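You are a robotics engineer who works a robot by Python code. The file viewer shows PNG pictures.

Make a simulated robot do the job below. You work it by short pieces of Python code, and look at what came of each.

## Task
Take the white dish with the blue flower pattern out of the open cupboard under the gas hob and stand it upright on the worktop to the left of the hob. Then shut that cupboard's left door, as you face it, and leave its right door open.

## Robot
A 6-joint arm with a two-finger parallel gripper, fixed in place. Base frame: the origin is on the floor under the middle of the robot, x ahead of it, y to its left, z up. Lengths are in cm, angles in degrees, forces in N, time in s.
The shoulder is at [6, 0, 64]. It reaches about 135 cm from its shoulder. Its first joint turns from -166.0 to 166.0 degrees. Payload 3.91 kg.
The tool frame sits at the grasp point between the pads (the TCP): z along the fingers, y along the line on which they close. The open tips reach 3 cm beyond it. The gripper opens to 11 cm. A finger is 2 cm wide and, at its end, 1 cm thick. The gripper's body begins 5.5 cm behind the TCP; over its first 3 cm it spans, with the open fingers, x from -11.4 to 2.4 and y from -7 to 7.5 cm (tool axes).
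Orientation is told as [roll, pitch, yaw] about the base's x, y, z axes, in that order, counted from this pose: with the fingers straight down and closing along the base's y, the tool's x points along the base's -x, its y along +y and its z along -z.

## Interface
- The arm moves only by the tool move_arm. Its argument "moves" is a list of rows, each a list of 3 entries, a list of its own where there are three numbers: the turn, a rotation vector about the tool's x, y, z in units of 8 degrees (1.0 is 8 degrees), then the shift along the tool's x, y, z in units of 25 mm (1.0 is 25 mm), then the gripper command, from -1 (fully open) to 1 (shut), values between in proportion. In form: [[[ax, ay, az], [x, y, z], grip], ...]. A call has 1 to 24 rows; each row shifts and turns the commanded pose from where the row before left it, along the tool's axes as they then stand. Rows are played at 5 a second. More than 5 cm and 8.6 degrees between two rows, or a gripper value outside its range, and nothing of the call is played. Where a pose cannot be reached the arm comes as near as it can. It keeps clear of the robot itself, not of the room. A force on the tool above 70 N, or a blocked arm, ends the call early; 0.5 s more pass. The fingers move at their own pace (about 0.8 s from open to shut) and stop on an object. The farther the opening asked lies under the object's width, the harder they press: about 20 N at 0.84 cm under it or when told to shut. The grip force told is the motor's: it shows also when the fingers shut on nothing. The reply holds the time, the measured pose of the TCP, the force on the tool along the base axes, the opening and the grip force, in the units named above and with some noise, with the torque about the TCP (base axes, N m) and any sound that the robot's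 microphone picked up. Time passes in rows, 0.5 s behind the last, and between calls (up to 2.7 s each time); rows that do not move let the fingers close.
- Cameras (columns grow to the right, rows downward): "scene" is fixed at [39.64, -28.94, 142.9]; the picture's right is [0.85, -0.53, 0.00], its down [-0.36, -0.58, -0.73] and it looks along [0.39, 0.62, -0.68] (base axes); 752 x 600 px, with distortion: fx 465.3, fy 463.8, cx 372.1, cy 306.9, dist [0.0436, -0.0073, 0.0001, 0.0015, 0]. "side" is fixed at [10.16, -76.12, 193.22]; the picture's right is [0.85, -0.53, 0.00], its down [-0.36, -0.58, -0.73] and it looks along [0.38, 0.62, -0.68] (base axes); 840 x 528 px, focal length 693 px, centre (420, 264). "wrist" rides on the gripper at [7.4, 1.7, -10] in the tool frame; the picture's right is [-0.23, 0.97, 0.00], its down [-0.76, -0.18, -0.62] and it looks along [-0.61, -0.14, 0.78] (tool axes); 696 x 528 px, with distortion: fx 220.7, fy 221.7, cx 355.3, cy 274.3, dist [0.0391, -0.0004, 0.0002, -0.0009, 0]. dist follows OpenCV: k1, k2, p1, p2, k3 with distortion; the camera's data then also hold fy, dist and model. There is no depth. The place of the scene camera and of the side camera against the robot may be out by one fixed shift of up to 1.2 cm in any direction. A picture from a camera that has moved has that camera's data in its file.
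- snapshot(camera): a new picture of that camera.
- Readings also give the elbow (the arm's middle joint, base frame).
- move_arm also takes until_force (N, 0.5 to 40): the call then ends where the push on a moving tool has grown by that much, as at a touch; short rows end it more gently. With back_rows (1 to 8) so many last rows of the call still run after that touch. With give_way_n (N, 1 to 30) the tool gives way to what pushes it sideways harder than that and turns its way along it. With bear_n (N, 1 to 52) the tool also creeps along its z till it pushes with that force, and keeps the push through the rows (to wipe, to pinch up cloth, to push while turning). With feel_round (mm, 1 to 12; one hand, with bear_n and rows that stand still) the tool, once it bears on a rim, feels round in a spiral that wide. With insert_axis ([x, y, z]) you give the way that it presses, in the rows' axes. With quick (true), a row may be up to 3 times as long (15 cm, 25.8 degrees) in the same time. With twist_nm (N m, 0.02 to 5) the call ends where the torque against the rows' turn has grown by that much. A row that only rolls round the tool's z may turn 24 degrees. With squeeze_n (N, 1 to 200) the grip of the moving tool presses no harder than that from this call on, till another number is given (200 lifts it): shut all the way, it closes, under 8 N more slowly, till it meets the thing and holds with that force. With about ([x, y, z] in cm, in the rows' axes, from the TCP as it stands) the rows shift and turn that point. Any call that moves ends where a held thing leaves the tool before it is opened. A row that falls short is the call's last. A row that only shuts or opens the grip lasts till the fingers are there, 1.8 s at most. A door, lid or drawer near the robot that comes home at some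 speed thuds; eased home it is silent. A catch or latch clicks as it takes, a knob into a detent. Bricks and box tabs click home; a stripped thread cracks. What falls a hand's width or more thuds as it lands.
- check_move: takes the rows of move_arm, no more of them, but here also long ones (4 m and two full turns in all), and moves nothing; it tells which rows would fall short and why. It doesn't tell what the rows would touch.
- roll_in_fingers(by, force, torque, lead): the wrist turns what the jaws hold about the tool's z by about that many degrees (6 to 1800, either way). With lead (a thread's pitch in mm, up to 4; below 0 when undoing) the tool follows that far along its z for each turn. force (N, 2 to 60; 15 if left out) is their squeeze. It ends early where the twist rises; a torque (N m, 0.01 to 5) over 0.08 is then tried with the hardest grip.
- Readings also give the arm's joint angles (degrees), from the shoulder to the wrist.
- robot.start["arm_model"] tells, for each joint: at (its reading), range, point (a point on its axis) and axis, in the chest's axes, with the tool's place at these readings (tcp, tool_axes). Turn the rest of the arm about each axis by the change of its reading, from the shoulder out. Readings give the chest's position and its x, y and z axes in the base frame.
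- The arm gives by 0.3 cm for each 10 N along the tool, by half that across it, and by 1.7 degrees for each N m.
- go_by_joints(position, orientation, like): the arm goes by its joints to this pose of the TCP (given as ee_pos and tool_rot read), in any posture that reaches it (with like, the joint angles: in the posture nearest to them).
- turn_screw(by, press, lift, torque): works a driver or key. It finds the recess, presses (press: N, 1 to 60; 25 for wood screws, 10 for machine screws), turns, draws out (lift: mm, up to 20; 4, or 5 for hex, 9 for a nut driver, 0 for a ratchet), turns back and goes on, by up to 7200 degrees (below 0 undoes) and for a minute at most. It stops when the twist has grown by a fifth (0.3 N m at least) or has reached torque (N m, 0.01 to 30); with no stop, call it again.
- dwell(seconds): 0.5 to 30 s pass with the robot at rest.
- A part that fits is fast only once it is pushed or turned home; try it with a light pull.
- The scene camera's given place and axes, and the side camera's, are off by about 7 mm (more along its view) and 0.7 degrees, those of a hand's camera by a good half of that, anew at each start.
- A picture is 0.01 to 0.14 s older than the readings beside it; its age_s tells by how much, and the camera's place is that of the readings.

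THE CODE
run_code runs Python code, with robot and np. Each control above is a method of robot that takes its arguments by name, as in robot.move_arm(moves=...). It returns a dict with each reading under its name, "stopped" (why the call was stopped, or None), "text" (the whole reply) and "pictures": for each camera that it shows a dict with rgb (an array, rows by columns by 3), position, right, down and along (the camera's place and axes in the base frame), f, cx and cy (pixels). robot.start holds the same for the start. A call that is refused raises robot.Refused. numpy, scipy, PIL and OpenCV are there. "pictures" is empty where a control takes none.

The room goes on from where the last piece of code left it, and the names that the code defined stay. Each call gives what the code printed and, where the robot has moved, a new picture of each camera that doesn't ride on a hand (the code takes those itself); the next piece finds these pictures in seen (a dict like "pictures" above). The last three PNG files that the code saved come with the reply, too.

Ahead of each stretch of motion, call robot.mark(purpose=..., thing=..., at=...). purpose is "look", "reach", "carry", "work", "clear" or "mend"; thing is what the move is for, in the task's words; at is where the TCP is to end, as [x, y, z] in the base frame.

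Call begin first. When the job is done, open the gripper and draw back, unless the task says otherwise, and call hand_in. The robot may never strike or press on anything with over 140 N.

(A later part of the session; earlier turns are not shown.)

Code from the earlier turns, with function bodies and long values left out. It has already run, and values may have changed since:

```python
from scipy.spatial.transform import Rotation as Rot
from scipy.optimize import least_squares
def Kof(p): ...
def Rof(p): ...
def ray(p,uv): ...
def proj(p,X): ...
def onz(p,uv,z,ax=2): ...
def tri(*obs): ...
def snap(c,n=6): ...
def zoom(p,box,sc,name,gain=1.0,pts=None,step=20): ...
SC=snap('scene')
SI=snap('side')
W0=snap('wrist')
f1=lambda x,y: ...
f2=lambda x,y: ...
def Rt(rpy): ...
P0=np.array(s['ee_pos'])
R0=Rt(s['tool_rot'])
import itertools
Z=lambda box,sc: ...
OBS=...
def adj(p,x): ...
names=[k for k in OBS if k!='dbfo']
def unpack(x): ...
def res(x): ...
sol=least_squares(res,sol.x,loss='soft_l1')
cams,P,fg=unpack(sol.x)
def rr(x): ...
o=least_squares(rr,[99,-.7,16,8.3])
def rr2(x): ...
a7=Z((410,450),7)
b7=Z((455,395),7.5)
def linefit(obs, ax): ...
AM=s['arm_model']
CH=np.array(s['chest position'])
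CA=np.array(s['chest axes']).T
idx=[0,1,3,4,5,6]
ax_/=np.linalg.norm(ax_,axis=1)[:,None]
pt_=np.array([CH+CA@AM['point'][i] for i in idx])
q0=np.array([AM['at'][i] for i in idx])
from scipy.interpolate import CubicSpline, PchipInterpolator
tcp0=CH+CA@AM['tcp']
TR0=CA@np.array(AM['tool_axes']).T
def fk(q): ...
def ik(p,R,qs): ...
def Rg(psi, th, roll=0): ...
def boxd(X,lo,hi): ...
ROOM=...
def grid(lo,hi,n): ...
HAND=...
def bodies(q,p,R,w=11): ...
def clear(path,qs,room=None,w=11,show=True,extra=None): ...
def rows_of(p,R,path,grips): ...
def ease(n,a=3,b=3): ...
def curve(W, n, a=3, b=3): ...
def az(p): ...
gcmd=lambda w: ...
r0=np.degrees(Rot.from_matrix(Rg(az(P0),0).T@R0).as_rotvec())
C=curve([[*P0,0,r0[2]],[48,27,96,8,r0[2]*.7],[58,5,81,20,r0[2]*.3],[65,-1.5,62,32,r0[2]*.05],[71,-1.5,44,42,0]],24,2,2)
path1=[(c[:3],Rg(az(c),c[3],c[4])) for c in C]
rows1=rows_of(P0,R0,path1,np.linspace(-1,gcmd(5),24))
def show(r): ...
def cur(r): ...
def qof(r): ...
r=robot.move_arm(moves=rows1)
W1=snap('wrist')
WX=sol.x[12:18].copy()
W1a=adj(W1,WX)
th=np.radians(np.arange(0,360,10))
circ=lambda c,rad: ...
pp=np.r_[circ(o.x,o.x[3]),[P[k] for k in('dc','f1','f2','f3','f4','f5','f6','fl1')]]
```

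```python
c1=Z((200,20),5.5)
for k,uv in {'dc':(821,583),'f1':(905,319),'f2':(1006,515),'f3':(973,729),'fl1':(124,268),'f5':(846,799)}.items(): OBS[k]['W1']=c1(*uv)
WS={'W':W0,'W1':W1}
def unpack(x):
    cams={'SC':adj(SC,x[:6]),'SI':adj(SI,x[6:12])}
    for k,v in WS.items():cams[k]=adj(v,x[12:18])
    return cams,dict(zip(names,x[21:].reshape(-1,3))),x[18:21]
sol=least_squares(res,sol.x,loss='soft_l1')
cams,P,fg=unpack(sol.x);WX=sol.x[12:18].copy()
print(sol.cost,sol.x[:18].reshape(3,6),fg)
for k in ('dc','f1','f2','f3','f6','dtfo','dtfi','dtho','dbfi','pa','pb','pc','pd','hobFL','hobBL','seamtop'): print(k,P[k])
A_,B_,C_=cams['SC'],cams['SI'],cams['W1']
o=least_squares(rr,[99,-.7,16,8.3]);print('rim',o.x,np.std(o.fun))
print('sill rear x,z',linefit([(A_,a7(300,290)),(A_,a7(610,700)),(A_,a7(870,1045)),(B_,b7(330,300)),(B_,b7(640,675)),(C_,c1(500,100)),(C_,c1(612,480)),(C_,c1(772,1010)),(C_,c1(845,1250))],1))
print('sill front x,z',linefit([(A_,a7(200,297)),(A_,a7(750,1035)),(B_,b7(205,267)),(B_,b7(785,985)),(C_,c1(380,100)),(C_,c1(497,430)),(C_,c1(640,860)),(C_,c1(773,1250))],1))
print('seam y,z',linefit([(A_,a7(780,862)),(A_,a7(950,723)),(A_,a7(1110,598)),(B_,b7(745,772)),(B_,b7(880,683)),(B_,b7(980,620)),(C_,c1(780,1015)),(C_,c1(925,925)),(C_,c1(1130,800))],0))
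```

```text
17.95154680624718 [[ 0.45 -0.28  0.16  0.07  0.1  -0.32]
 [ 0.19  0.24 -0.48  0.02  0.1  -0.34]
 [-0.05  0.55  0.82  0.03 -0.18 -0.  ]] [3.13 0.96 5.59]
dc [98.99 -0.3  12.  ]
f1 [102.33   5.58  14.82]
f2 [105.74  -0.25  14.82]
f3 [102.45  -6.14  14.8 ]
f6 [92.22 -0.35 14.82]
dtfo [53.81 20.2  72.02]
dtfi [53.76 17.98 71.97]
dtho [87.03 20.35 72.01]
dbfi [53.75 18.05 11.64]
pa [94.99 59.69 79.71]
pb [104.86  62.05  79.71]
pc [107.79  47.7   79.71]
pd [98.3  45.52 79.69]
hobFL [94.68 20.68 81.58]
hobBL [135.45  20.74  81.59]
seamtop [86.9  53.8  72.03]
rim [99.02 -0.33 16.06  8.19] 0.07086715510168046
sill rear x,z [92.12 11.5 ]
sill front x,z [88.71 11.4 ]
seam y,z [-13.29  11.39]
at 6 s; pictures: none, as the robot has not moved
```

```python
RG=Rg(-0.2,43);PG=np.array([90.85,-0.3,16.1])
p,R=cur(r);pre=PG-RG[:,2]*5.5
C=curve([[*p,42,az(p)],[*(PG-RG[:,2]*14+[-.3,-.1,0]),43,-.4],[*pre,43,-.2]],10,2,3)
path2=[(c[:3],Rg(c[4],c[3])) for c in C]
Q=clear(path2+[(PG,RG)],qof(r),w=3)
rows2=rows_of(p,R,path2,np.linspace(gcmd(4.8),gcmd(3),10))
r=robot.move_arm(moves=rows2);show(r);r2=r;print(pre)
W2=snap('wrist');W2a=adj(W2,WX)
pp=np.r_[circ(o.x,o.x[3]),[P[k] for k in('dc','f1','f2','f3','f4','f5','f6')]]
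zoom(W2,(200,30,520,330),4,'w1.png',1.5,pts=proj(W2a,pp),step=20)
```

```text
0 [71.56 -1.68 42.87] [  1.  34. 135.   0. -31.  90.] 0.0
1 [72.63 -1.45 40.52] [  1.  37. 134.   0. -33.  90.] 0.0
2 [74.3  -1.12 37.03] [  1.  41. 131.   0. -35.  90.] 0.0
3 [76.1  -0.82 33.59] [  1.  45. 128.   0. -36.  90.] 0.0
4 [78.1  -0.57 30.27] [  0.  49. 125.   0. -37.  90.] 0.0
5 [80.37 -0.4  27.12] [  0.  53. 121.   0. -37.  90.] 0.0
6 [82.93 -0.31 24.2 ] [  0.  56. 117.   0. -36.  90.] 0.0
7 [84.99 -0.29 22.13] [  0.  59. 113.   0. -35.  90.] 0.0
8 [86.39 -0.29 20.79] [  0.  61. 111.   0. -35.  90.] 0.0
9 [87.1  -0.29 20.12] [  0.  61. 110.   0. -34.  90.] 0.0
10 [90.85 -0.3  16.1 ] [  0.  66. 103.   0. -32.  90.] 0.0
[((-0.6, 10), ('fing', 'cfloor')), ((6.4, 10), ('hand', 'cfloor')), ((7.1, 10), ('wrist', 'cfloor')), ((7.3, 10), ('hand', 'cabL')), ((7.6, 7), ('hand', 'doorL')), ((11.0, 10), ('fore', 'top')), ((11.6, 10), ('elbow', 'doorL'))]
rows 10 max cm 3.89 max deg 0.38
time: 8.5
ee_pos: [87.04, -0.31, 20.31]
tool_rot: [42.9, -0.4, -90.4]
wrist_force: [0.1, 0.2, 0.8]
wrist_torque: [0.01, 0.05, -0.01]
grip_width: 3.0
grip_force: 0.0
joint angles: [0.2, 60.5, 0.0, 110.7, 0.6, -34.4, 89.5]
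elbow: [59.98, -0.13, 89.26]
joints allow a turn about the tool's z of: [80.0, -260.0]
chest position: [6.4, 0.05, 63.96]
chest axes: [[1.0, 0.0, -0.0059], [0.0, 1.0, 0.0], [0.0059, 0.0, 1.0]] 
stopped: None
[87.1  -0.29 20.12]
at 9 s; pictures: scene, side, w1.png
```

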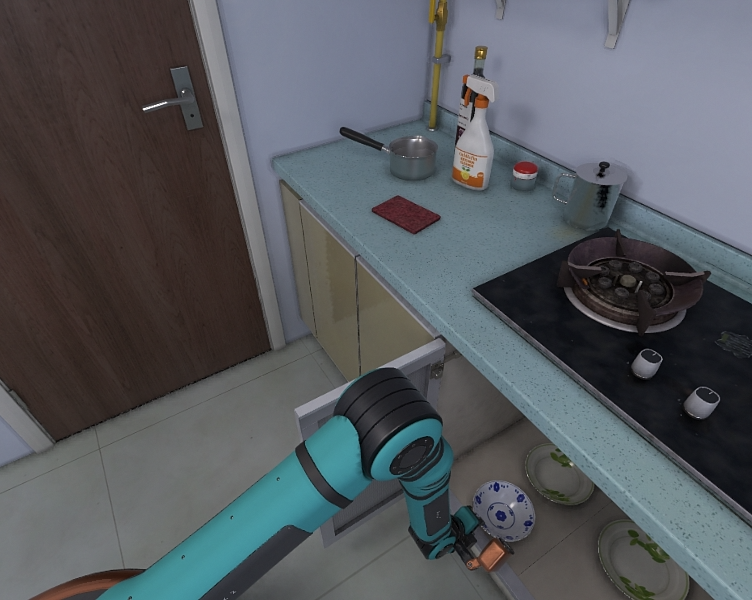

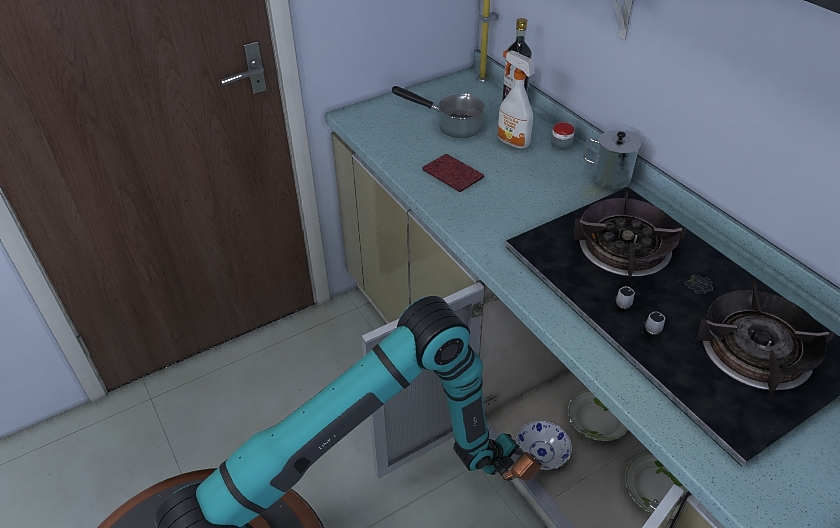

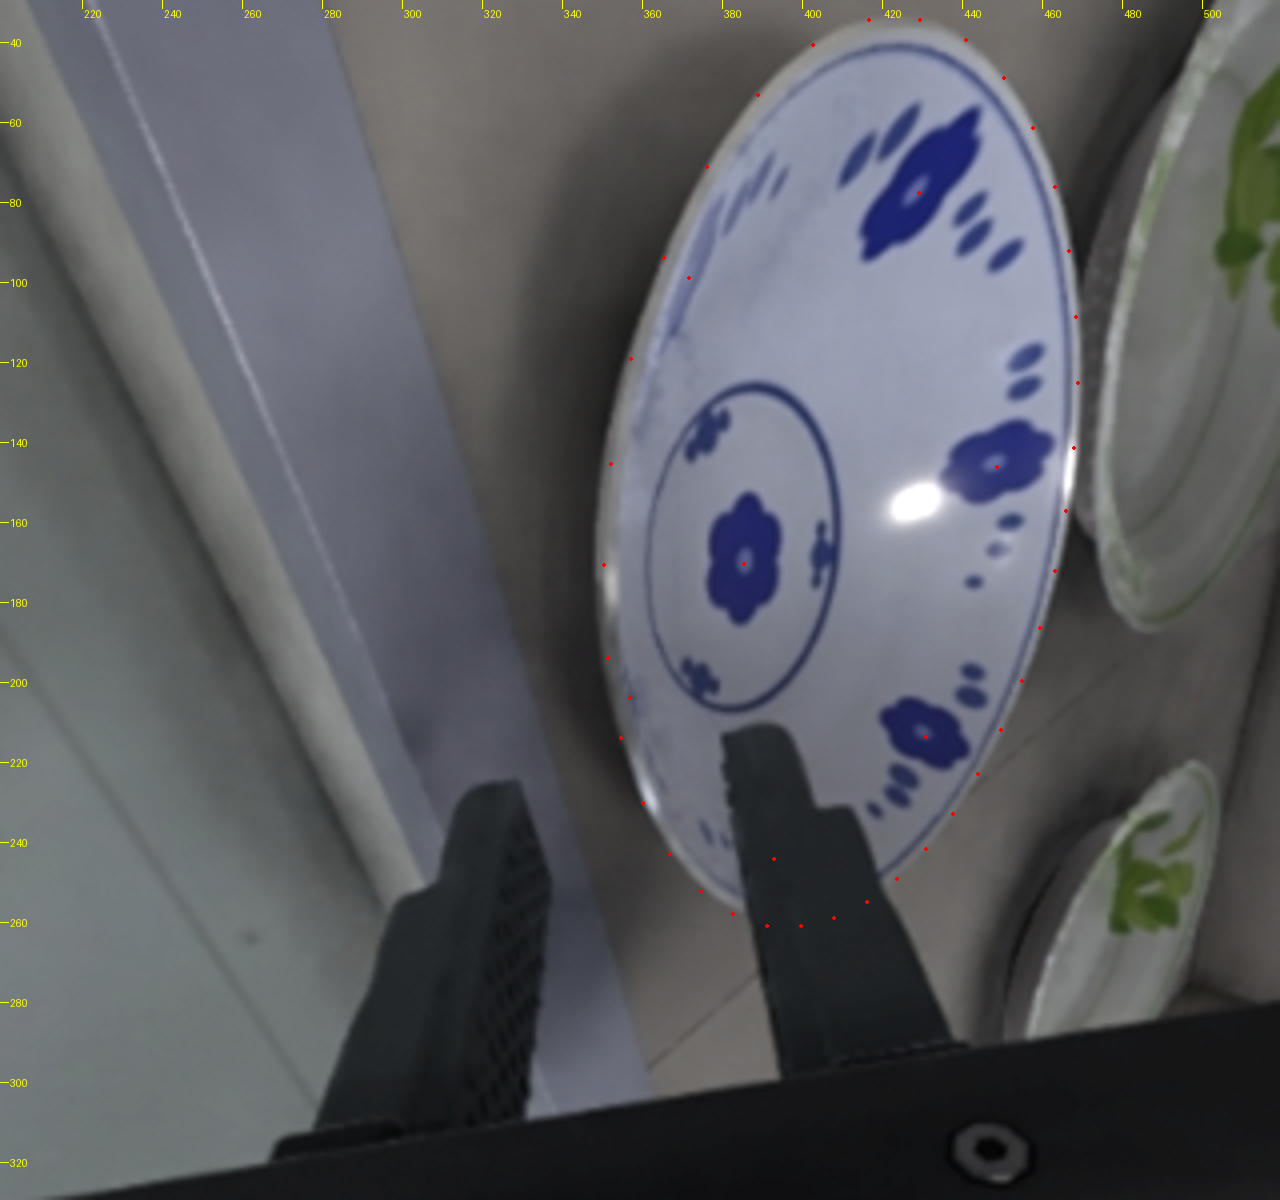

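```python
p,R=cur(r)
PGt=PG+RG[:,2]*0.1
path3=[(p+(PGt-p)*u,Rot.from_rotvec(Rot.from_matrix(RG@R.T).as_rotvec()*u).as_matrix()@R) for u in ease(6,1,2)]
r=robot.move_arm(moves=rows_of(p,R,path3,gcmd(2.6)),until_force=6);show(r)
if not r['stopped']:
    r=robot.move_arm(moves=[[[0,0,0],[0,0,0],1]]);show(r)
r3=r
W3=snap('wrist');W3a=adj(W3,WX)
zoom(W3,(250,60,570,360),4,'w1.png',1.5,pts=proj(W3a,pp),step=20)
```

```text
rows 6 max cm 1.28 max deg 0.10
time: 11.3
ee_pos: [91.03, -0.31, 16.02]
tool_rot: [43.1, 0.1, -89.9]
wrist_force: [-0.4, 0.0, -0.1]
wrist_torque: [0.0, 0.0, 0.01]
grip_width: 2.62
grip_force: 0.1
joint angles: [0.3, 65.6, 0.0, 103.5, -0.8, -32.4, 90.4]
elbow: [62.09, -0.48, 84.2]
joints allow a turn about the tool's z of: [80.0, -260.0]
chest position: [6.41, 0.05, 63.96]
chest axes: [[1.0, 0.0, -0.0061], [0.0, 1.0, 0.0001], [0.0061, -0.0001, 1.0]] 
stopped: None
time: 12.1
ee_pos: [90.93, -0.34, 15.94]
tool_rot: [42.6, 0.1, -89.8]
wrist_force: [-0.1, 0.1, 0.7]
mean force: [-0.38, 0.07, -0.05]
wrist_torque: [-0.02, 0.22, -0.01]
grip_width: 0.45
grip_force: 20.1
joint angles: [0.3, 65.6, 0.0, 103.3, -0.7, -31.9, 90.4]
elbow: [62.09, -0.48, 84.2]
joints allow a turn about the tool's z of: [80.0, -260.0]
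chest position: [6.42, 0.05, 63.96]
chest axes: [[1.0, 0.0, -0.0063], [0.0, 1.0, 0.0], [0.0063, 0.0, 1.0]] 
stopped: None
at 12 s; pictures: scene, side, w1.png
```

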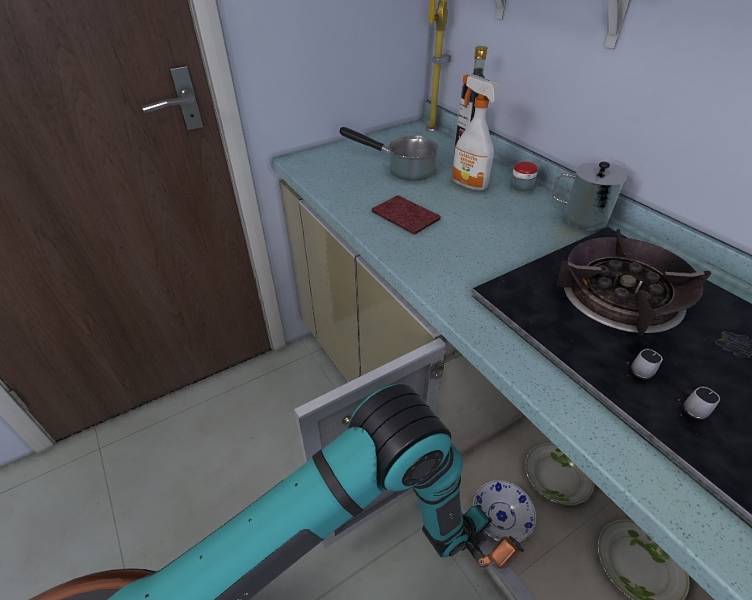

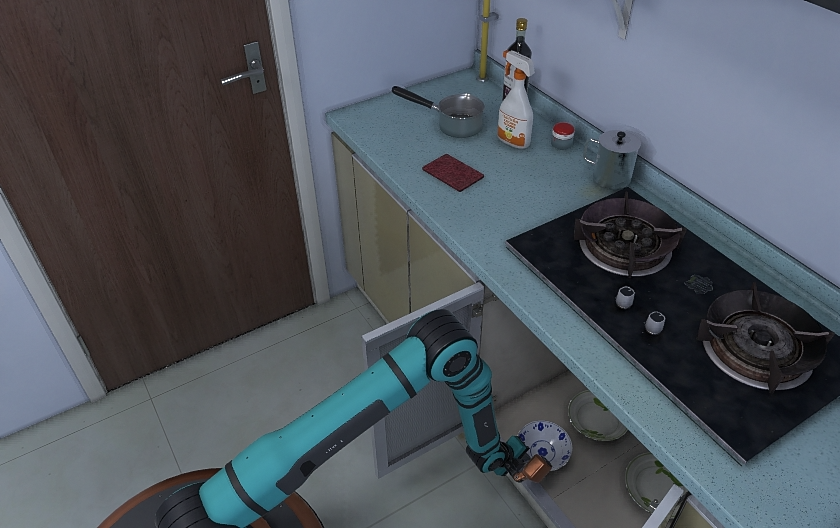

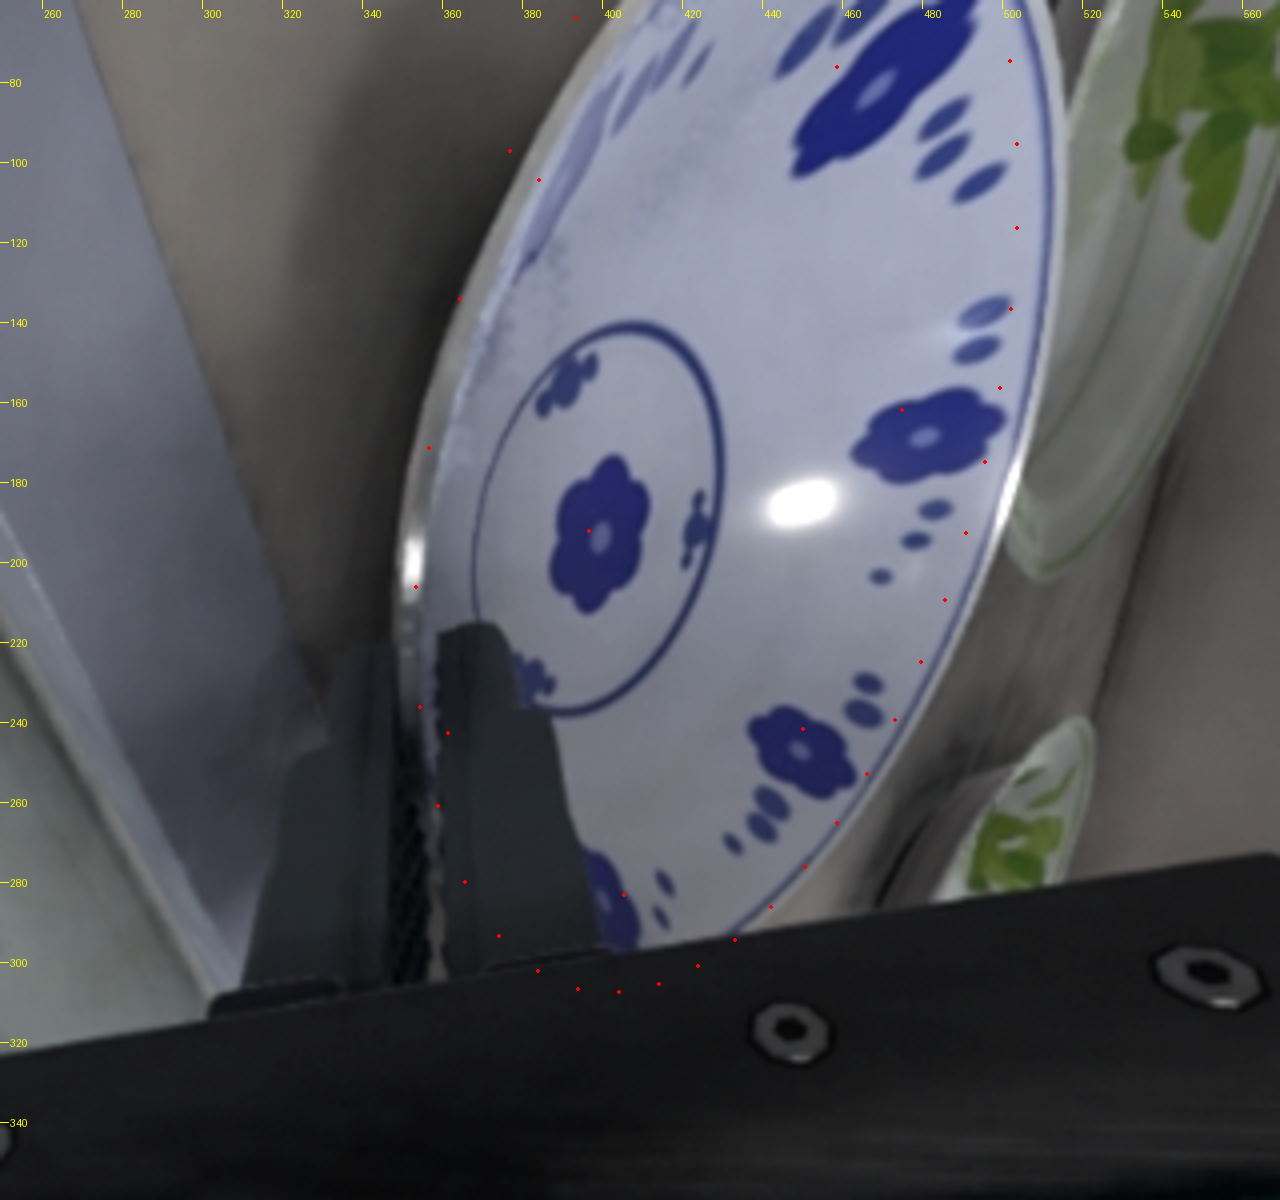

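```python
pg,Rgr=cur(r3)
dishW=np.r_[circ(o.x,8.3),circ([o.x[0],o.x[1],11.4],4)]
held=(dishW-pg)@Rgr
DC=np.array([106,34.]);psiP=az(DC);uP=np.array([np.cos(np.radians(psiP)),np.sin(np.radians(psiP)),0])
PP=np.r_[DC,78.9+4.6]-uP*8.1;print(PP,psiP)
robot.mark(purpose='carry',thing='white dish with the blue flower pattern',at=[float(v) for v in PP])
C=curve([[*pg,42.8],[89.6,-.35,19.5,42],[83,-.35,26.5,41],[73,-.4,37,41]],11,3,2)
path4=[(c[:3],Rg(az(c),c[3])) for c in C]
C=curve([[73,-.4,37,41],[65.5,-.3,53,41],[63.5,.5,70,41],[67,5,86,41],[80,17,94,41],[93,27.5,92,41],[*(PP+[0,0,3]),41]],24,1,2)
path5=[(c[:3],Rg(az(c),c[3])) for c in C]
ROOM['cfloor']=([88.5,-45,0],[140,18,11.4])
Q=clear(path4+path5,qof(r),w=.5,extra=held)
rows4=rows_of(pg,Rgr,path4,1);rows_of(*path4[-1],path5,1)
```

```text
[98.33 31.39 83.5 ] 18.76756167712165
0 [90.69 -0.34 16.73] [  0.  65. 104.   0. -32.  90.] 0.0
1 [90.15 -0.35 18.28] [  0.  64. 105.   0. -31.  90.] 0.0
2 [89.03 -0.35 20.48] [  0.  61. 107.   0. -31.  90.] 0.0
3 [86.92 -0.35 23.  ] [  0.  58. 111.   0. -31.  90.] 0.0
4 [84.48 -0.35 25.22] [  0.  55. 115.   0. -32.  90.] 0.0
5 [82.01 -0.35 27.4 ] [  0.  53. 119.   0. -33.  90.] 0.0
6 [79.65 -0.36 29.69] [  0.  50. 122.   0. -33.  90.] 0.0
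7 [77.38 -0.37 32.08] [  0.  47. 126.   0. -34.  90.] 0.0
8 [75.17 -0.38 34.52] [  0.  44. 129.   0. -34.  90.] 0.0
9 [73.72 -0.39 36.17] [  0.  42. 131.   0. -34.  90.] 0.0
10 [73.  -0.4 37. ] [  0.  41. 132.   0. -34.  90.] 0.0
11 [71.95 -0.39 38.9 ] [  0.  38. 134.   0. -33.  90.] 0.0
12 [69.89 -0.37 42.73] [  0.  33. 137.   0. -31.  90.] 0.0
13 [67.97 -0.35 46.62] [  0.  28. 139.   0. -28.  90.] 0.0
14 [66.3  -0.32 50.63] [  0.  22. 141.   0. -24.  90.] 0.0
15 [65.   -0.28 54.78] [  0.  17. 142.   0. -20.  90.] 0.0
16 [64.12 -0.21 59.03] [  0.  11. 142.   0. -14.  90.] 0.0
17 [63.63 -0.04 63.34] [ -0.   6. 141.   0.  -9.  90.] 0.0
18 [63.47  0.26 67.67] [ -0.   2. 140.   1.  -3.  89.] 0.0
19 [63.59  0.75 71.99] [ -1.  -2. 138.  -1.   3.  91.] 0.0
20 [63.99  1.48 76.25] [ -2.  -5. 135.  -0.   9.  90.] 0.0
21 [64.78  2.54 80.39] [ -3.  -6. 131.  -0.  14.  90.] 0.0
22 [66.09  4.04 84.24] [ -4.  -7. 128.  -0.  18.  90.] 0.0
23 [68.05  6.07 87.53] [ -6.  -6. 123.  -0.  22.  90.] 0.0
24 [70.59  8.52 90.05] [ -8.  -5. 119.  -0.  25.  90.] 0.0
25 [73.47 11.21 91.87] [ -9.  -2. 114.  -0.  27.  90.] 0.0
26 [76.55 13.99 93.13] [-11.   1. 109.  -0.  29.  90.] 0.0
27 [79.77 16.8  93.96] [-13.   4. 105.  -0.  30.  90.] 0.0
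28 [83.06 19.59 94.41] [-14.   8. 100.  -0.  31.  90.] 0.0
29 [86.42 22.35 94.37] [-16.  12.  95.  -0.  32.  90.] 0.0
30 [89.77 25.01 93.66] [-17.  15.  91.  -0.  33.  90.] 0.0
31 [92.95 27.46 92.04] [-18.  19.  87.  -0.  33.  90.] 0.0
32 [95.77 29.55 89.48] [-18.  23.  84.  -0.  32.  90.] 0.0
33 [97.49 30.79 87.51] [-19.  26.  83.  -0.  31.  90.] 0.0
34 [98.33 31.39 86.5 ] [-19.  27.  82.  -0.  30.  90.] 0.0
[((0.8, 0), ('held', 'cfloor')), ((2.1, 0), ('fing', 'cfloor')), ((2.4, 34), ('held', 'top')), ((4.0, 34), ('fing', 'top')), ((4.5, 31), ('held', 'burn')), ((5.1, 34), ('hand', 'burn')), ((6.6, 34), ('held', 'cabL')), ((6.8, 34), ('held', 'hob')), ((6.9, 34), ('hand', 'top')), ((7.1, 34), ('hand', 'hob')), ((7.2, 18), ('hand', 'doorL')), ((7.3, 0), ('hand', 'cabL')), ((8.0, 20), ('held', 'rail')), ((8.1, 0), ('hand', 'cfloor')), ((8.2, 34), ('fing', 'cabL')), ((8.8, 19), ('held', 'doorL')), ((8.9, 0), ('wrist', 'cfloor')), ((9.1, 31), ('fing', 'hob')), ((10.1, 34), ('wrist', 'hob')), ((10.1, 34), ('wrist', 'top')), ((10.9, 0), ('fore', 'top')), ((11.9, 34), ('wrist', 'burn'))]
rows 11 max cm 3.29 max deg 0.46
rows 24 max cm 4.34 max deg 1.93
at 12 s; pictures: none, as the robot has not moved
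```

```python
r=robot.move_arm(moves=rows4);show(r);r4=r
W4=snap('wrist');W4a=adj(W4,WX)
p,R=cur(r);mv=lambda X:((X-pg)@Rgr)@R.T+p
zoom(W4,(300,0,580,330),3.6,'w1.png',1.5,pts=proj(W4a,mv(pp)),step=20)
```

```text
time: 14.7
ee_pos: [72.8, -0.24, 36.69]
tool_rot: [41.4, 0.6, -90.5]
wrist_force: [0.7, -0.2, -2.7]
wrist_torque: [0.0, 0.21, 0.01]
grip_width: 0.45
grip_force: 20.6
joint angles: [0.3, 40.2, 0.0, 132.9, -0.4, -34.8, 90.8]
elbow: [47.84, 0.05, 106.22]
joints allow a turn about the tool's z of: [80.0, -260.0]
chest position: [6.44, 0.02, 64.01]
chest axes: [[1.0, 0.0, -0.0049], [0.0, 1.0, 0.0], [0.0049, 0.0, 1.0]] 
stopped: None
at 15 s; pictures: scene, side, w1.png
```

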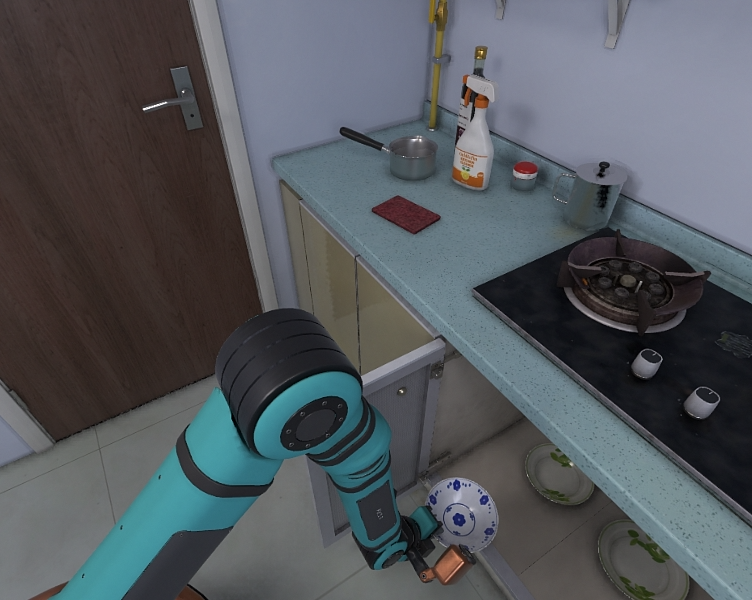

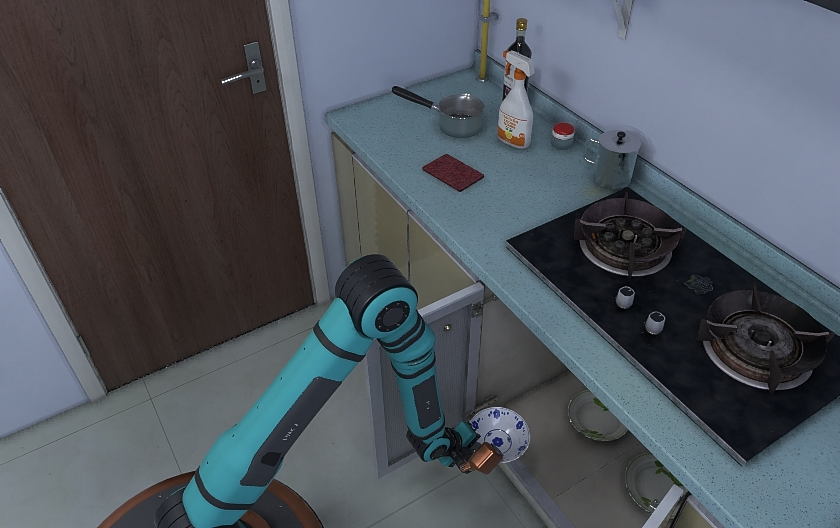

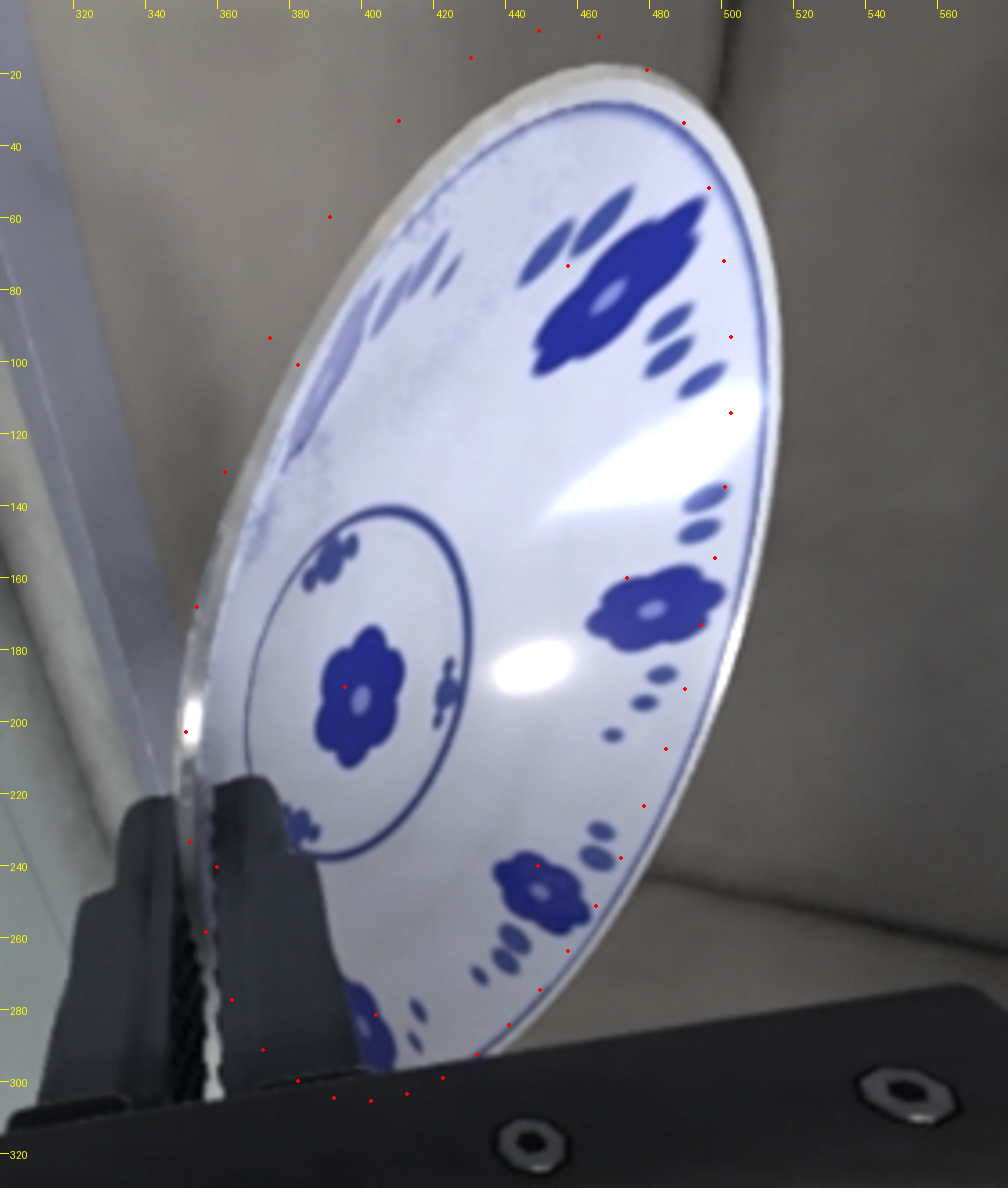

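```python
c4=Z((300,0),3.6)
fe={'dc':(361,699),'f1':(609,297),'f2':(652,609),'f3':(539,891),'f5':(363,1027)}
rim4=[(610,64),(700,105),(760,220),(781,370),(765,550),(720,730),(650,885),(560,1000),(440,145),(330,300),(240,490),(190,660)]
ctr=np.array([o.x[0],o.x[1],11.4])
def fitdish(Wa,fe,rimuv,c,x0):
    def f(x):
        Rd=Rot.from_rotvec(np.radians(x[3:])).as_matrix();rs=[]
        for k,uv in fe.items(): rs+=list(proj(Wa,x[:3]+Rd@(P[k]-ctr))-c(*uv))
        n=Rd[:,2];cc=x[:3]+n*(o.x[2]-11.4)
        for uv in rimuv:
            d=ray(Wa,c(*uv));X=Wa['position']+d*((cc-Wa['position'])@n)/(d@n);rs.append((np.linalg.norm(X-cc)-8.22)*2)
        return np.array(rs)
    q=least_squares(f,x0);return q.x,q.fun
xd,fun=fitdish(W4a,fe,rim4,c4,np.r_[mv(ctr),0,0,0]);print(xd,fun)
pW=W4['position']; 
Rd=Rot.from_rotvec(np.radians(xd[3:])).as_matrix()
dT=R.T@(xd[:3]-p);RdT=R.T@Rd;print('foot in tool',dT,'up in tool',RdT[:,2],'level tilt',np.degrees(np.arctan2(RdT[1,2],-RdT[2,2])))
```

```text
[80.99 -0.59 32.24  1.78 -3.34 -3.26] [-0.29  0.04 -0.05 -0.07  1.16  0.56  1.44  0.54 -0.05 -0.02 -0.04  0.03
  0.06  0.25  0.56  1.43  1.86  0.79 -0.18 -0.48 -0.5  -0.34]
foot in tool [-0.33  3.21  8.76] up in tool [-0.02  0.62 -0.79] level tilt 38.02371288710509
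at 15 s; pictures: none, as the robot has not moved
```

```python
upT=RdT[:,2]
def level(R):
    u=R@upT;a=np.cross(u,[0,0,1]);return Rot.from_rotvec(a/np.linalg.norm(a)*np.arcsin(np.linalg.norm(a))).as_matrix()@R
RP=level(Rg(psiP,38));PP=np.r_[DC,78.9]-RP@dT;print(PP,Rot.from_matrix(Rg(psiP,38).T@RP).as_rotvec(degrees=True))
held=(np.r_[circ([0,0,4.66],8.3),circ([0,0,0],4)]@RdT.T)+dT
C=curve([[*p,41.3,0],[65.5,-.3,53,40,0],[63.5,.8,70,39,0],[66.5,6.5,85,38,0],[78,19.5,92.5,38,.5],[91,28.8,91.5,38,.9],[*(PP+[0,0,2.6]),38,1]],24,1,2)
dR=Rot.from_matrix(Rg(psiP,38).T@RP).as_rotvec()
path5=[(c[:3],Rg(az(c)+c[4]*(psiP-az(PP)),c[3])@Rot.from_rotvec(dR*c[4]).as_matrix()) for c in C]
Q=clear(path5,qof(r),w=.5,extra=held,show=False);print(Q.round(0))
rows5=rows_of(p,R,path5,1);ck=robot.check_move(moves=rows5)['text'];print(ck)
if 'every row' in ck:
    r=robot.move_arm(moves=rows5);show(r);r5=r
    W5=snap('wrist');W5a=adj(W5,WX)
    zoom(W5,(0,0,696,400),2,'w1.png',1.2,step=50)
```

```text
[98.36 31.85 83.82] [-0.02 -0.88 -0.69]
[((2.3, 23), ('held', 'top')), ((3.9, 23), ('fing', 'top')), ((5.2, 23), ('hand', 'burn')), ((5.9, 20), ('held', 'burn')), ((6.5, 23), ('held', 'cabL')), ((6.6, 23), ('held', 'hob')), ((7.1, 7), ('hand', 'doorL')), ((7.2, 23), ('hand', 'top')), ((7.5, 23), ('hand', 'hob')), ((8.1, 23), ('fing', 'cabL')), ((8.2, 9), ('held', 'rail')), ((8.4, 9), ('held', 'doorL')), ((9.9, 20), ('fing', 'hob')), ((10.4, 23), ('wrist', 'top')), ((10.7, 23), ('wrist', 'hob')), ((11.4, 23), ('hand', 'cabL'))]
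[[  0.  38. 134.   0. -33.  90.]
 [  0.  33. 137.   0. -31.  90.]
 [  0.  28. 139.   0. -28.  90.]
 [  0.  23. 141.   0. -24.  90.]
 [  0.  17. 142.   0. -19.  90.]
 [  0.  12. 142.   0. -13.  90.]
 [ -0.   7. 141.   0.  -7.  90.]
 [ -0.   2. 139.   2.  -1.  89.]
 [ -1.  -1. 137.  -0.   5.  90.]
 [ -2.  -4. 134.  -0.  11.  90.]
 [ -3.  -6. 131.  -0.  16.  90.]
 [ -5.  -6. 127.  -0.  21.  90.]
 [ -7.  -6. 123.  -0.  25.  90.]
 [ -9.  -4. 119.  -0.  27.  90.]
 [-12.  -2. 115.  -1.  29.  91.]
 [-14.   1. 110.  -1.  31.  91.]
 [-15.   4. 106.  -1.  32.  91.]
 [-17.   8. 101.  -1.  33.  91.]
 [-18.  11.  96.  -2.  34.  91.]
 [-19.  15.  91.  -2.  35.  91.]
 [-19.  20.  87.  -2.  35.  91.]
 [-19.  24.  83.  -2.  35.  91.]
 [-19.  26.  81.  -2.  35.  91.]
 [-19.  28.  80.  -2.  35.  91.]]
rows 24 max cm 4.30 max deg 2.22
every row is in reach
time: 17.5
ee_pos: [63.31, 0.7, 67.54]
tool_rot: [39.1, -0.1, -89.3]
wrist_force: [0.6, 0.4, -1.4]
wrist_torque: [0.04, 0.23, -0.02]
grip_width: 0.43
grip_force: 19.5
joint angles: [-0.7, 1.3, 0.0, 139.6, 9.5, -0.3, 80.4]
elbow: [12.03, -0.06, 123.28]
out of reach, approached as far as the arm can: row 9 (row 9: the arm can't take that pose from this posture; short by 4.2 cm and 1.0 degrees)
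joints allow a turn about the tool's z of: [220.0, -290.0]
chest position: [6.11, -0.13, 63.94]
chest axes: [[1.0, 0.0, -0.0029], [0.0, 1.0, 0.0], [0.0029, 0.0, 1.0]] 
stopped: None
at 18 s; pictures: scene, side, w1.png
```

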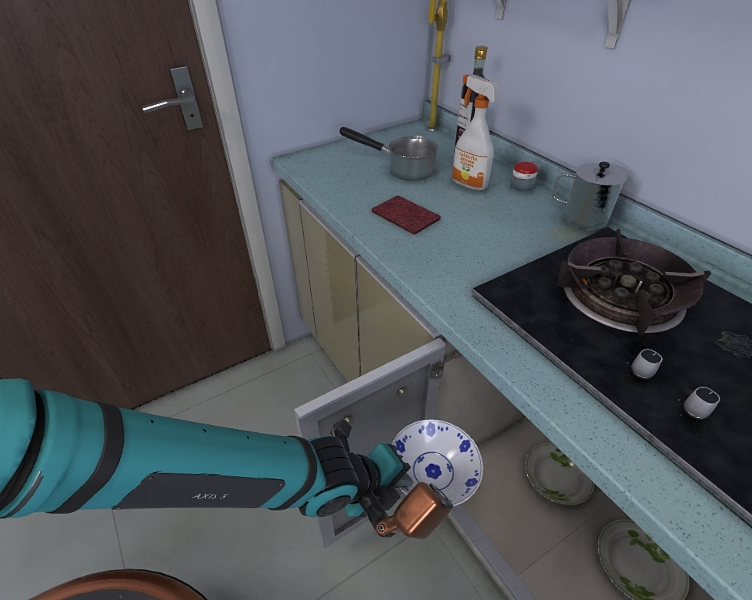

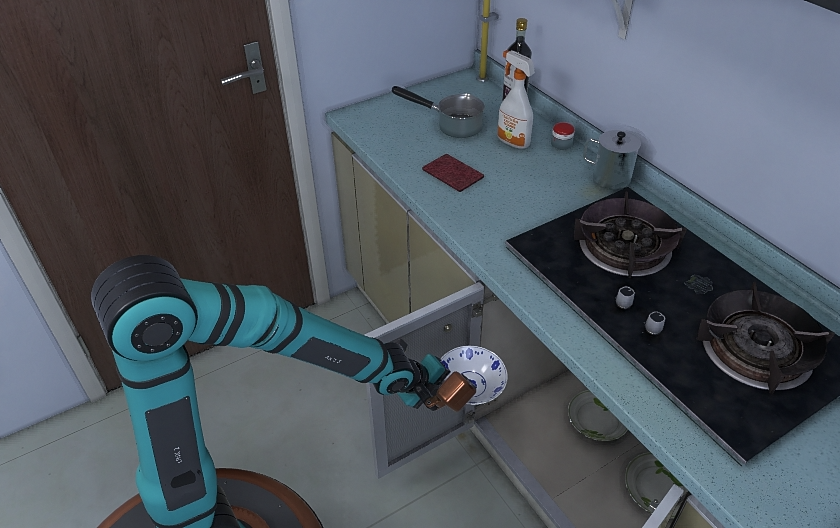

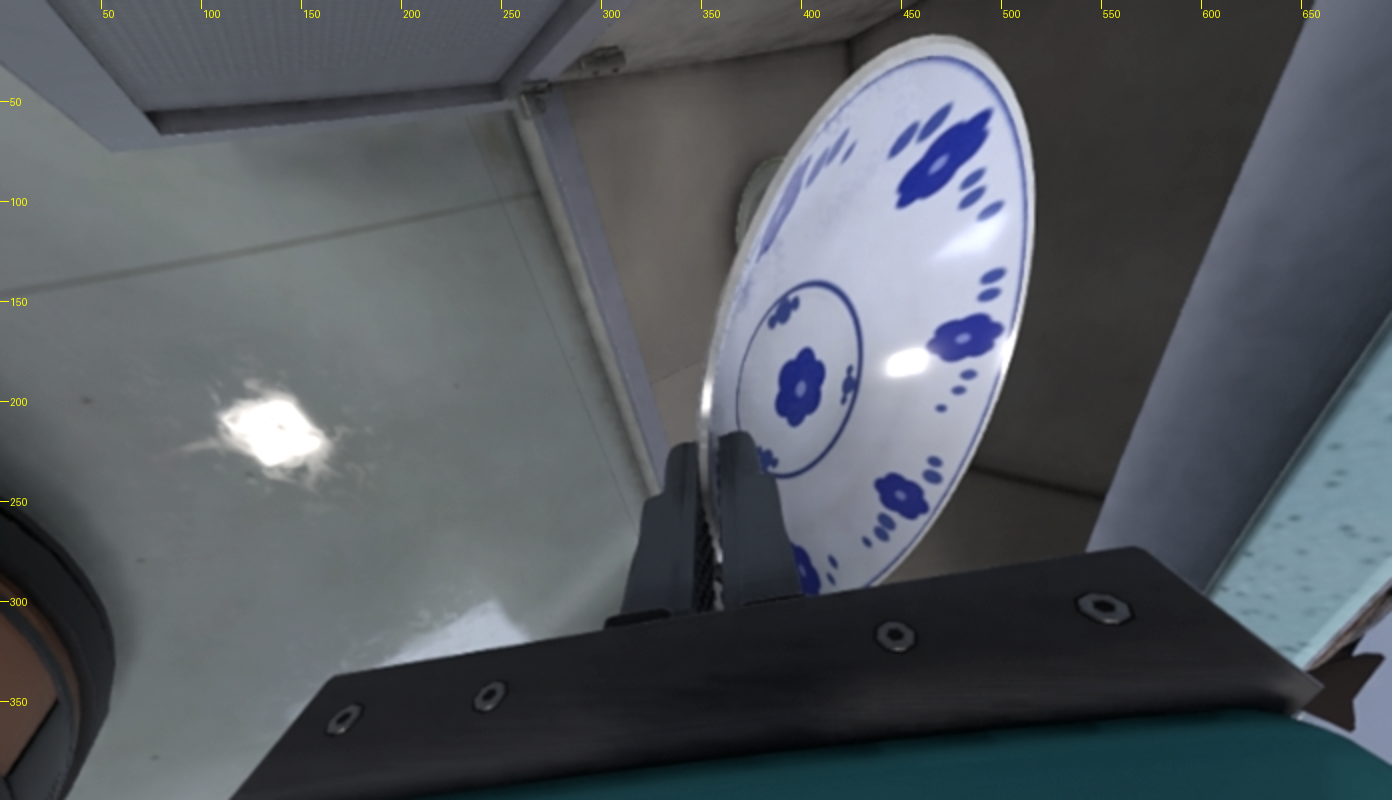

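```python
p,R=cur(r);qn=qof(r);pm,Rm,_=fk(qn);print(pm-p,Rot.from_matrix(Rm.T@R).as_rotvec(degrees=True))
C=curve([[*p,39,0],[64.2,2.2,77,38.3,0],[67.2,7,85.5,38,0],[78,19.5,92.5,38,.5],[91,28.8,91.5,38,.9],[*(PP+[0,0,2.6]),38,1]],18,2,2)
path6=[(c[:3],Rg(az(c)+c[4]*(psiP-az(PP)),c[3])@Rot.from_rotvec(dR*c[4]).as_matrix()) for c in C]
Q=clear(path6,qn*[1,1,1,0,1,1]+[0,0,0,0,1,9.5],w=.5,extra=held,show=False)
# blend the wrist joints from where they stand, in joint space
for k in range(6):
    wgt=1-(k+1)/7;q=Q[k].copy();d=qn[3]*wgt+q[3]*(1-wgt)-q[3];q[3]+=d;q[5]-=d*np.cos(np.radians(q[4]));Q[k]=q
    pk,Rk,_=fk(q);path6[k]=(pk+(p-pm)*wgt,Rk@Rot.from_rotvec(Rot.from_matrix(Rm.T@R).as_rotvec()*wgt).as_matrix())
Q=clear(path6,qn,w=.5,extra=held);print([round(float(np.degrees(np.arccos((Rk@upT)[2]))),1) for _,Rk in path6])
rows6=rows_of(p,R,path6,1);print(robot.check_move(moves=rows6)['text'])
```

```text
[-0.3  -0.07  0.34] [ 0.28 -0.02  0.03]
[((2.3, 17), ('held', 'top')), ((3.9, 17), ('fing', 'top')), ((5.2, 17), ('hand', 'burn')), ((5.9, 14), ('held', 'burn')), ((6.5, 17), ('held', 'cabL')), ((6.6, 17), ('held', 'hob')), ((7.0, 0), ('hand', 'doorL')), ((7.2, 17), ('hand', 'top')), ((7.5, 17), ('hand', 'hob')), ((8.1, 2), ('held', 'rail')), ((8.1, 17), ('fing', 'cabL')), ((8.6, 2), ('held', 'doorL')), ((9.8, 14), ('fing', 'hob')), ((10.4, 17), ('wrist', 'top')), ((10.7, 17), ('wrist', 'hob')), ((11.4, 17), ('hand', 'cabL'))]
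0 [63.64  0.97 68.58] [ -1.   1. 138.   6.   2.  84.] 0.0
1 [63.77  1.39 71.28] [ -1.  -1. 137.   6.   6.  84.] 0.0
2 [64.12  2.19 75.25] [ -2.  -3. 134.   5.  11.  85.] 0.0
3 [64.78  3.42 79.02] [ -3.  -5. 131.   4.  16.  86.] 0.0
4 [65.81  5.13 82.47] [ -5.  -6. 128.   3.  20.  88.] 0.0
5 [67.23  7.22 85.47] [ -7.  -6. 124.   1.  24.  89.] 0.0
6 [69.07  9.59 87.93] [ -9.  -5. 120.  -0.  26.  90.] 0.0
7 [71.27 12.37 89.78] [-11.  -3. 116.  -0.  28.  90.] 0.0
8 [73.73 15.2  91.14] [-13.  -0. 112.  -1.  30.  91.] 0.0
9 [76.42 17.99 92.1 ] [-15.   3. 108.  -1.  31.  91.] 0.0
10 [79.31 20.68 92.76] [-16.   6. 104.  -1.  33.  91.] 0.0
11 [82.37 23.21 93.09] [-17.   9.  99.  -1.  34.  91.] 0.0
12 [85.6  25.57 93.  ] [-18.  13.  95.  -2.  35.  91.] 0.0
13 [88.92 27.67 92.31] [-19.  16.  90.  -2.  35.  91.] 0.0
14 [92.21 29.39 90.87] [-19.  20.  86.  -2.  35.  91.] 0.0
15 [95.35 30.73 88.79] [-19.  24.  83.  -2.  35.  91.] 0.0
16 [97.36 31.49 87.22] [-19.  26.  81.  -2.  35.  91.] 0.0
17 [98.36 31.85 86.42] [-19.  28.  80.  -2.  35.  91.] 0.0
[((2.3, 17), ('held', 'top')), ((3.9, 17), ('fing', 'top')), ((5.2, 17), ('hand', 'burn')), ((5.9, 14), ('held', 'burn')), ((6.5, 17), ('held', 'cabL')), ((6.6, 17), ('held', 'hob')), ((6.8, 0), ('hand', 'doorL')), ((7.2, 17), ('hand', 'top')), ((7.5, 17), ('hand', 'hob')), ((7.9, 2), ('held', 'rail')), ((8.1, 2), ('held', 'doorL')), ((8.1, 17), ('fing', 'cabL')), ((9.8, 14), ('fing', 'hob')), ((10.4, 17), ('wrist', 'top')), ((10.7, 17), ('wrist', 'hob')), ((11.4, 17), ('hand', 'cabL'))]
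[1.5, 1.7, 1.9, 2.0, 1.8, 1.5, 1.1, 0.9, 0.8, 0.6, 0.5, 0.4, 0.3, 0.2, 0.1, 0.0, 0.0, 0.0]
rows 18 max cm 4.06 max deg 2.05
every row is in reach
at 18 s; pictures: scene, side
```

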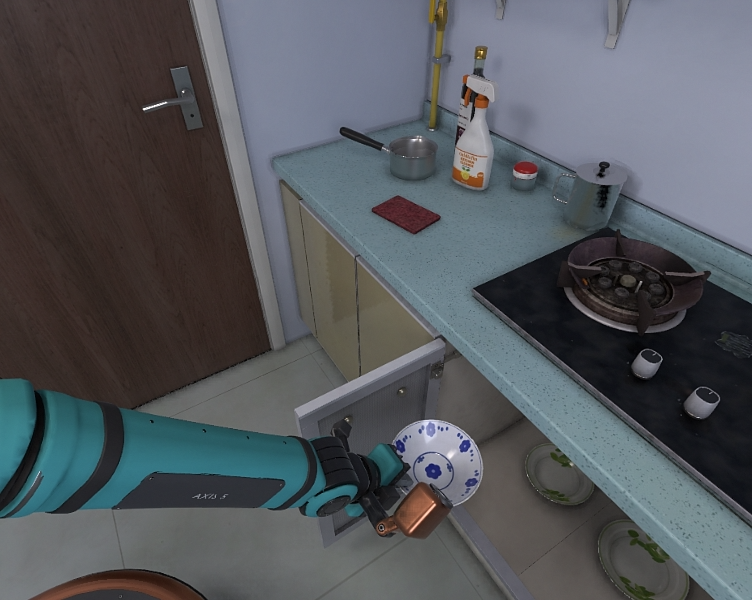

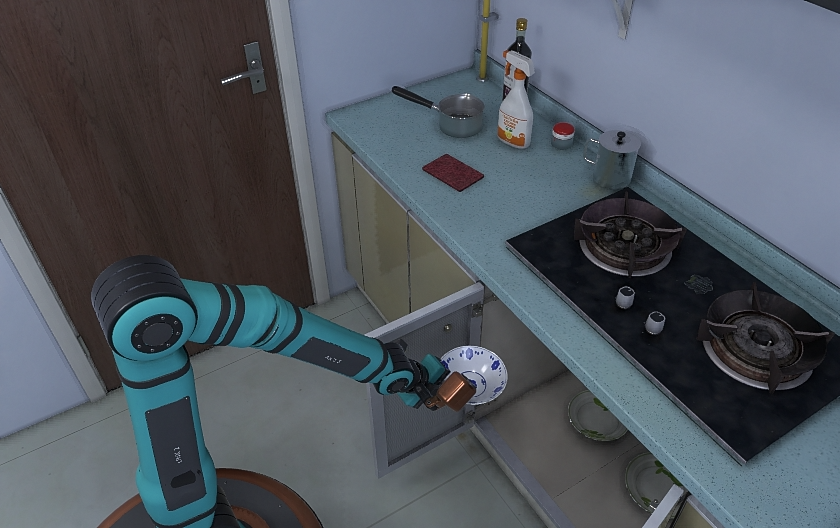

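```python
r=robot.move_arm(moves=rows6);show(r);r6=r
W6=snap('wrist');W6a=adj(W6,WX)
zoom(W6,(0,0,696,400),2,'w1.png',1.0,step=50)
```

```text
time: 22.0
ee_pos: [98.19, 31.91, 86.42]
tool_rot: [38.2, -1.5, -71.5]
wrist_force: [0.7, 0.3, -3.2]
wrist_torque: [-0.09, 0.19, 0.03]
grip_width: 0.42
grip_force: 20.4
joint angles: [-19.4, 26.7, 0.0, 80.7, -3.1, 34.2, 92.6]
elbow: [34.9, 10.31, 114.93]
joints allow a turn about the tool's z of: [80.0, -260.0]
chest position: [6.33, -0.02, 63.99]
chest axes: [[1.0, 0.0, -0.0053], [0.0, 1.0, -0.0015], [0.0053, 0.0015, 1.0]] 
stopped: None
at 22 s; pictures: scene, side, w1.png
```

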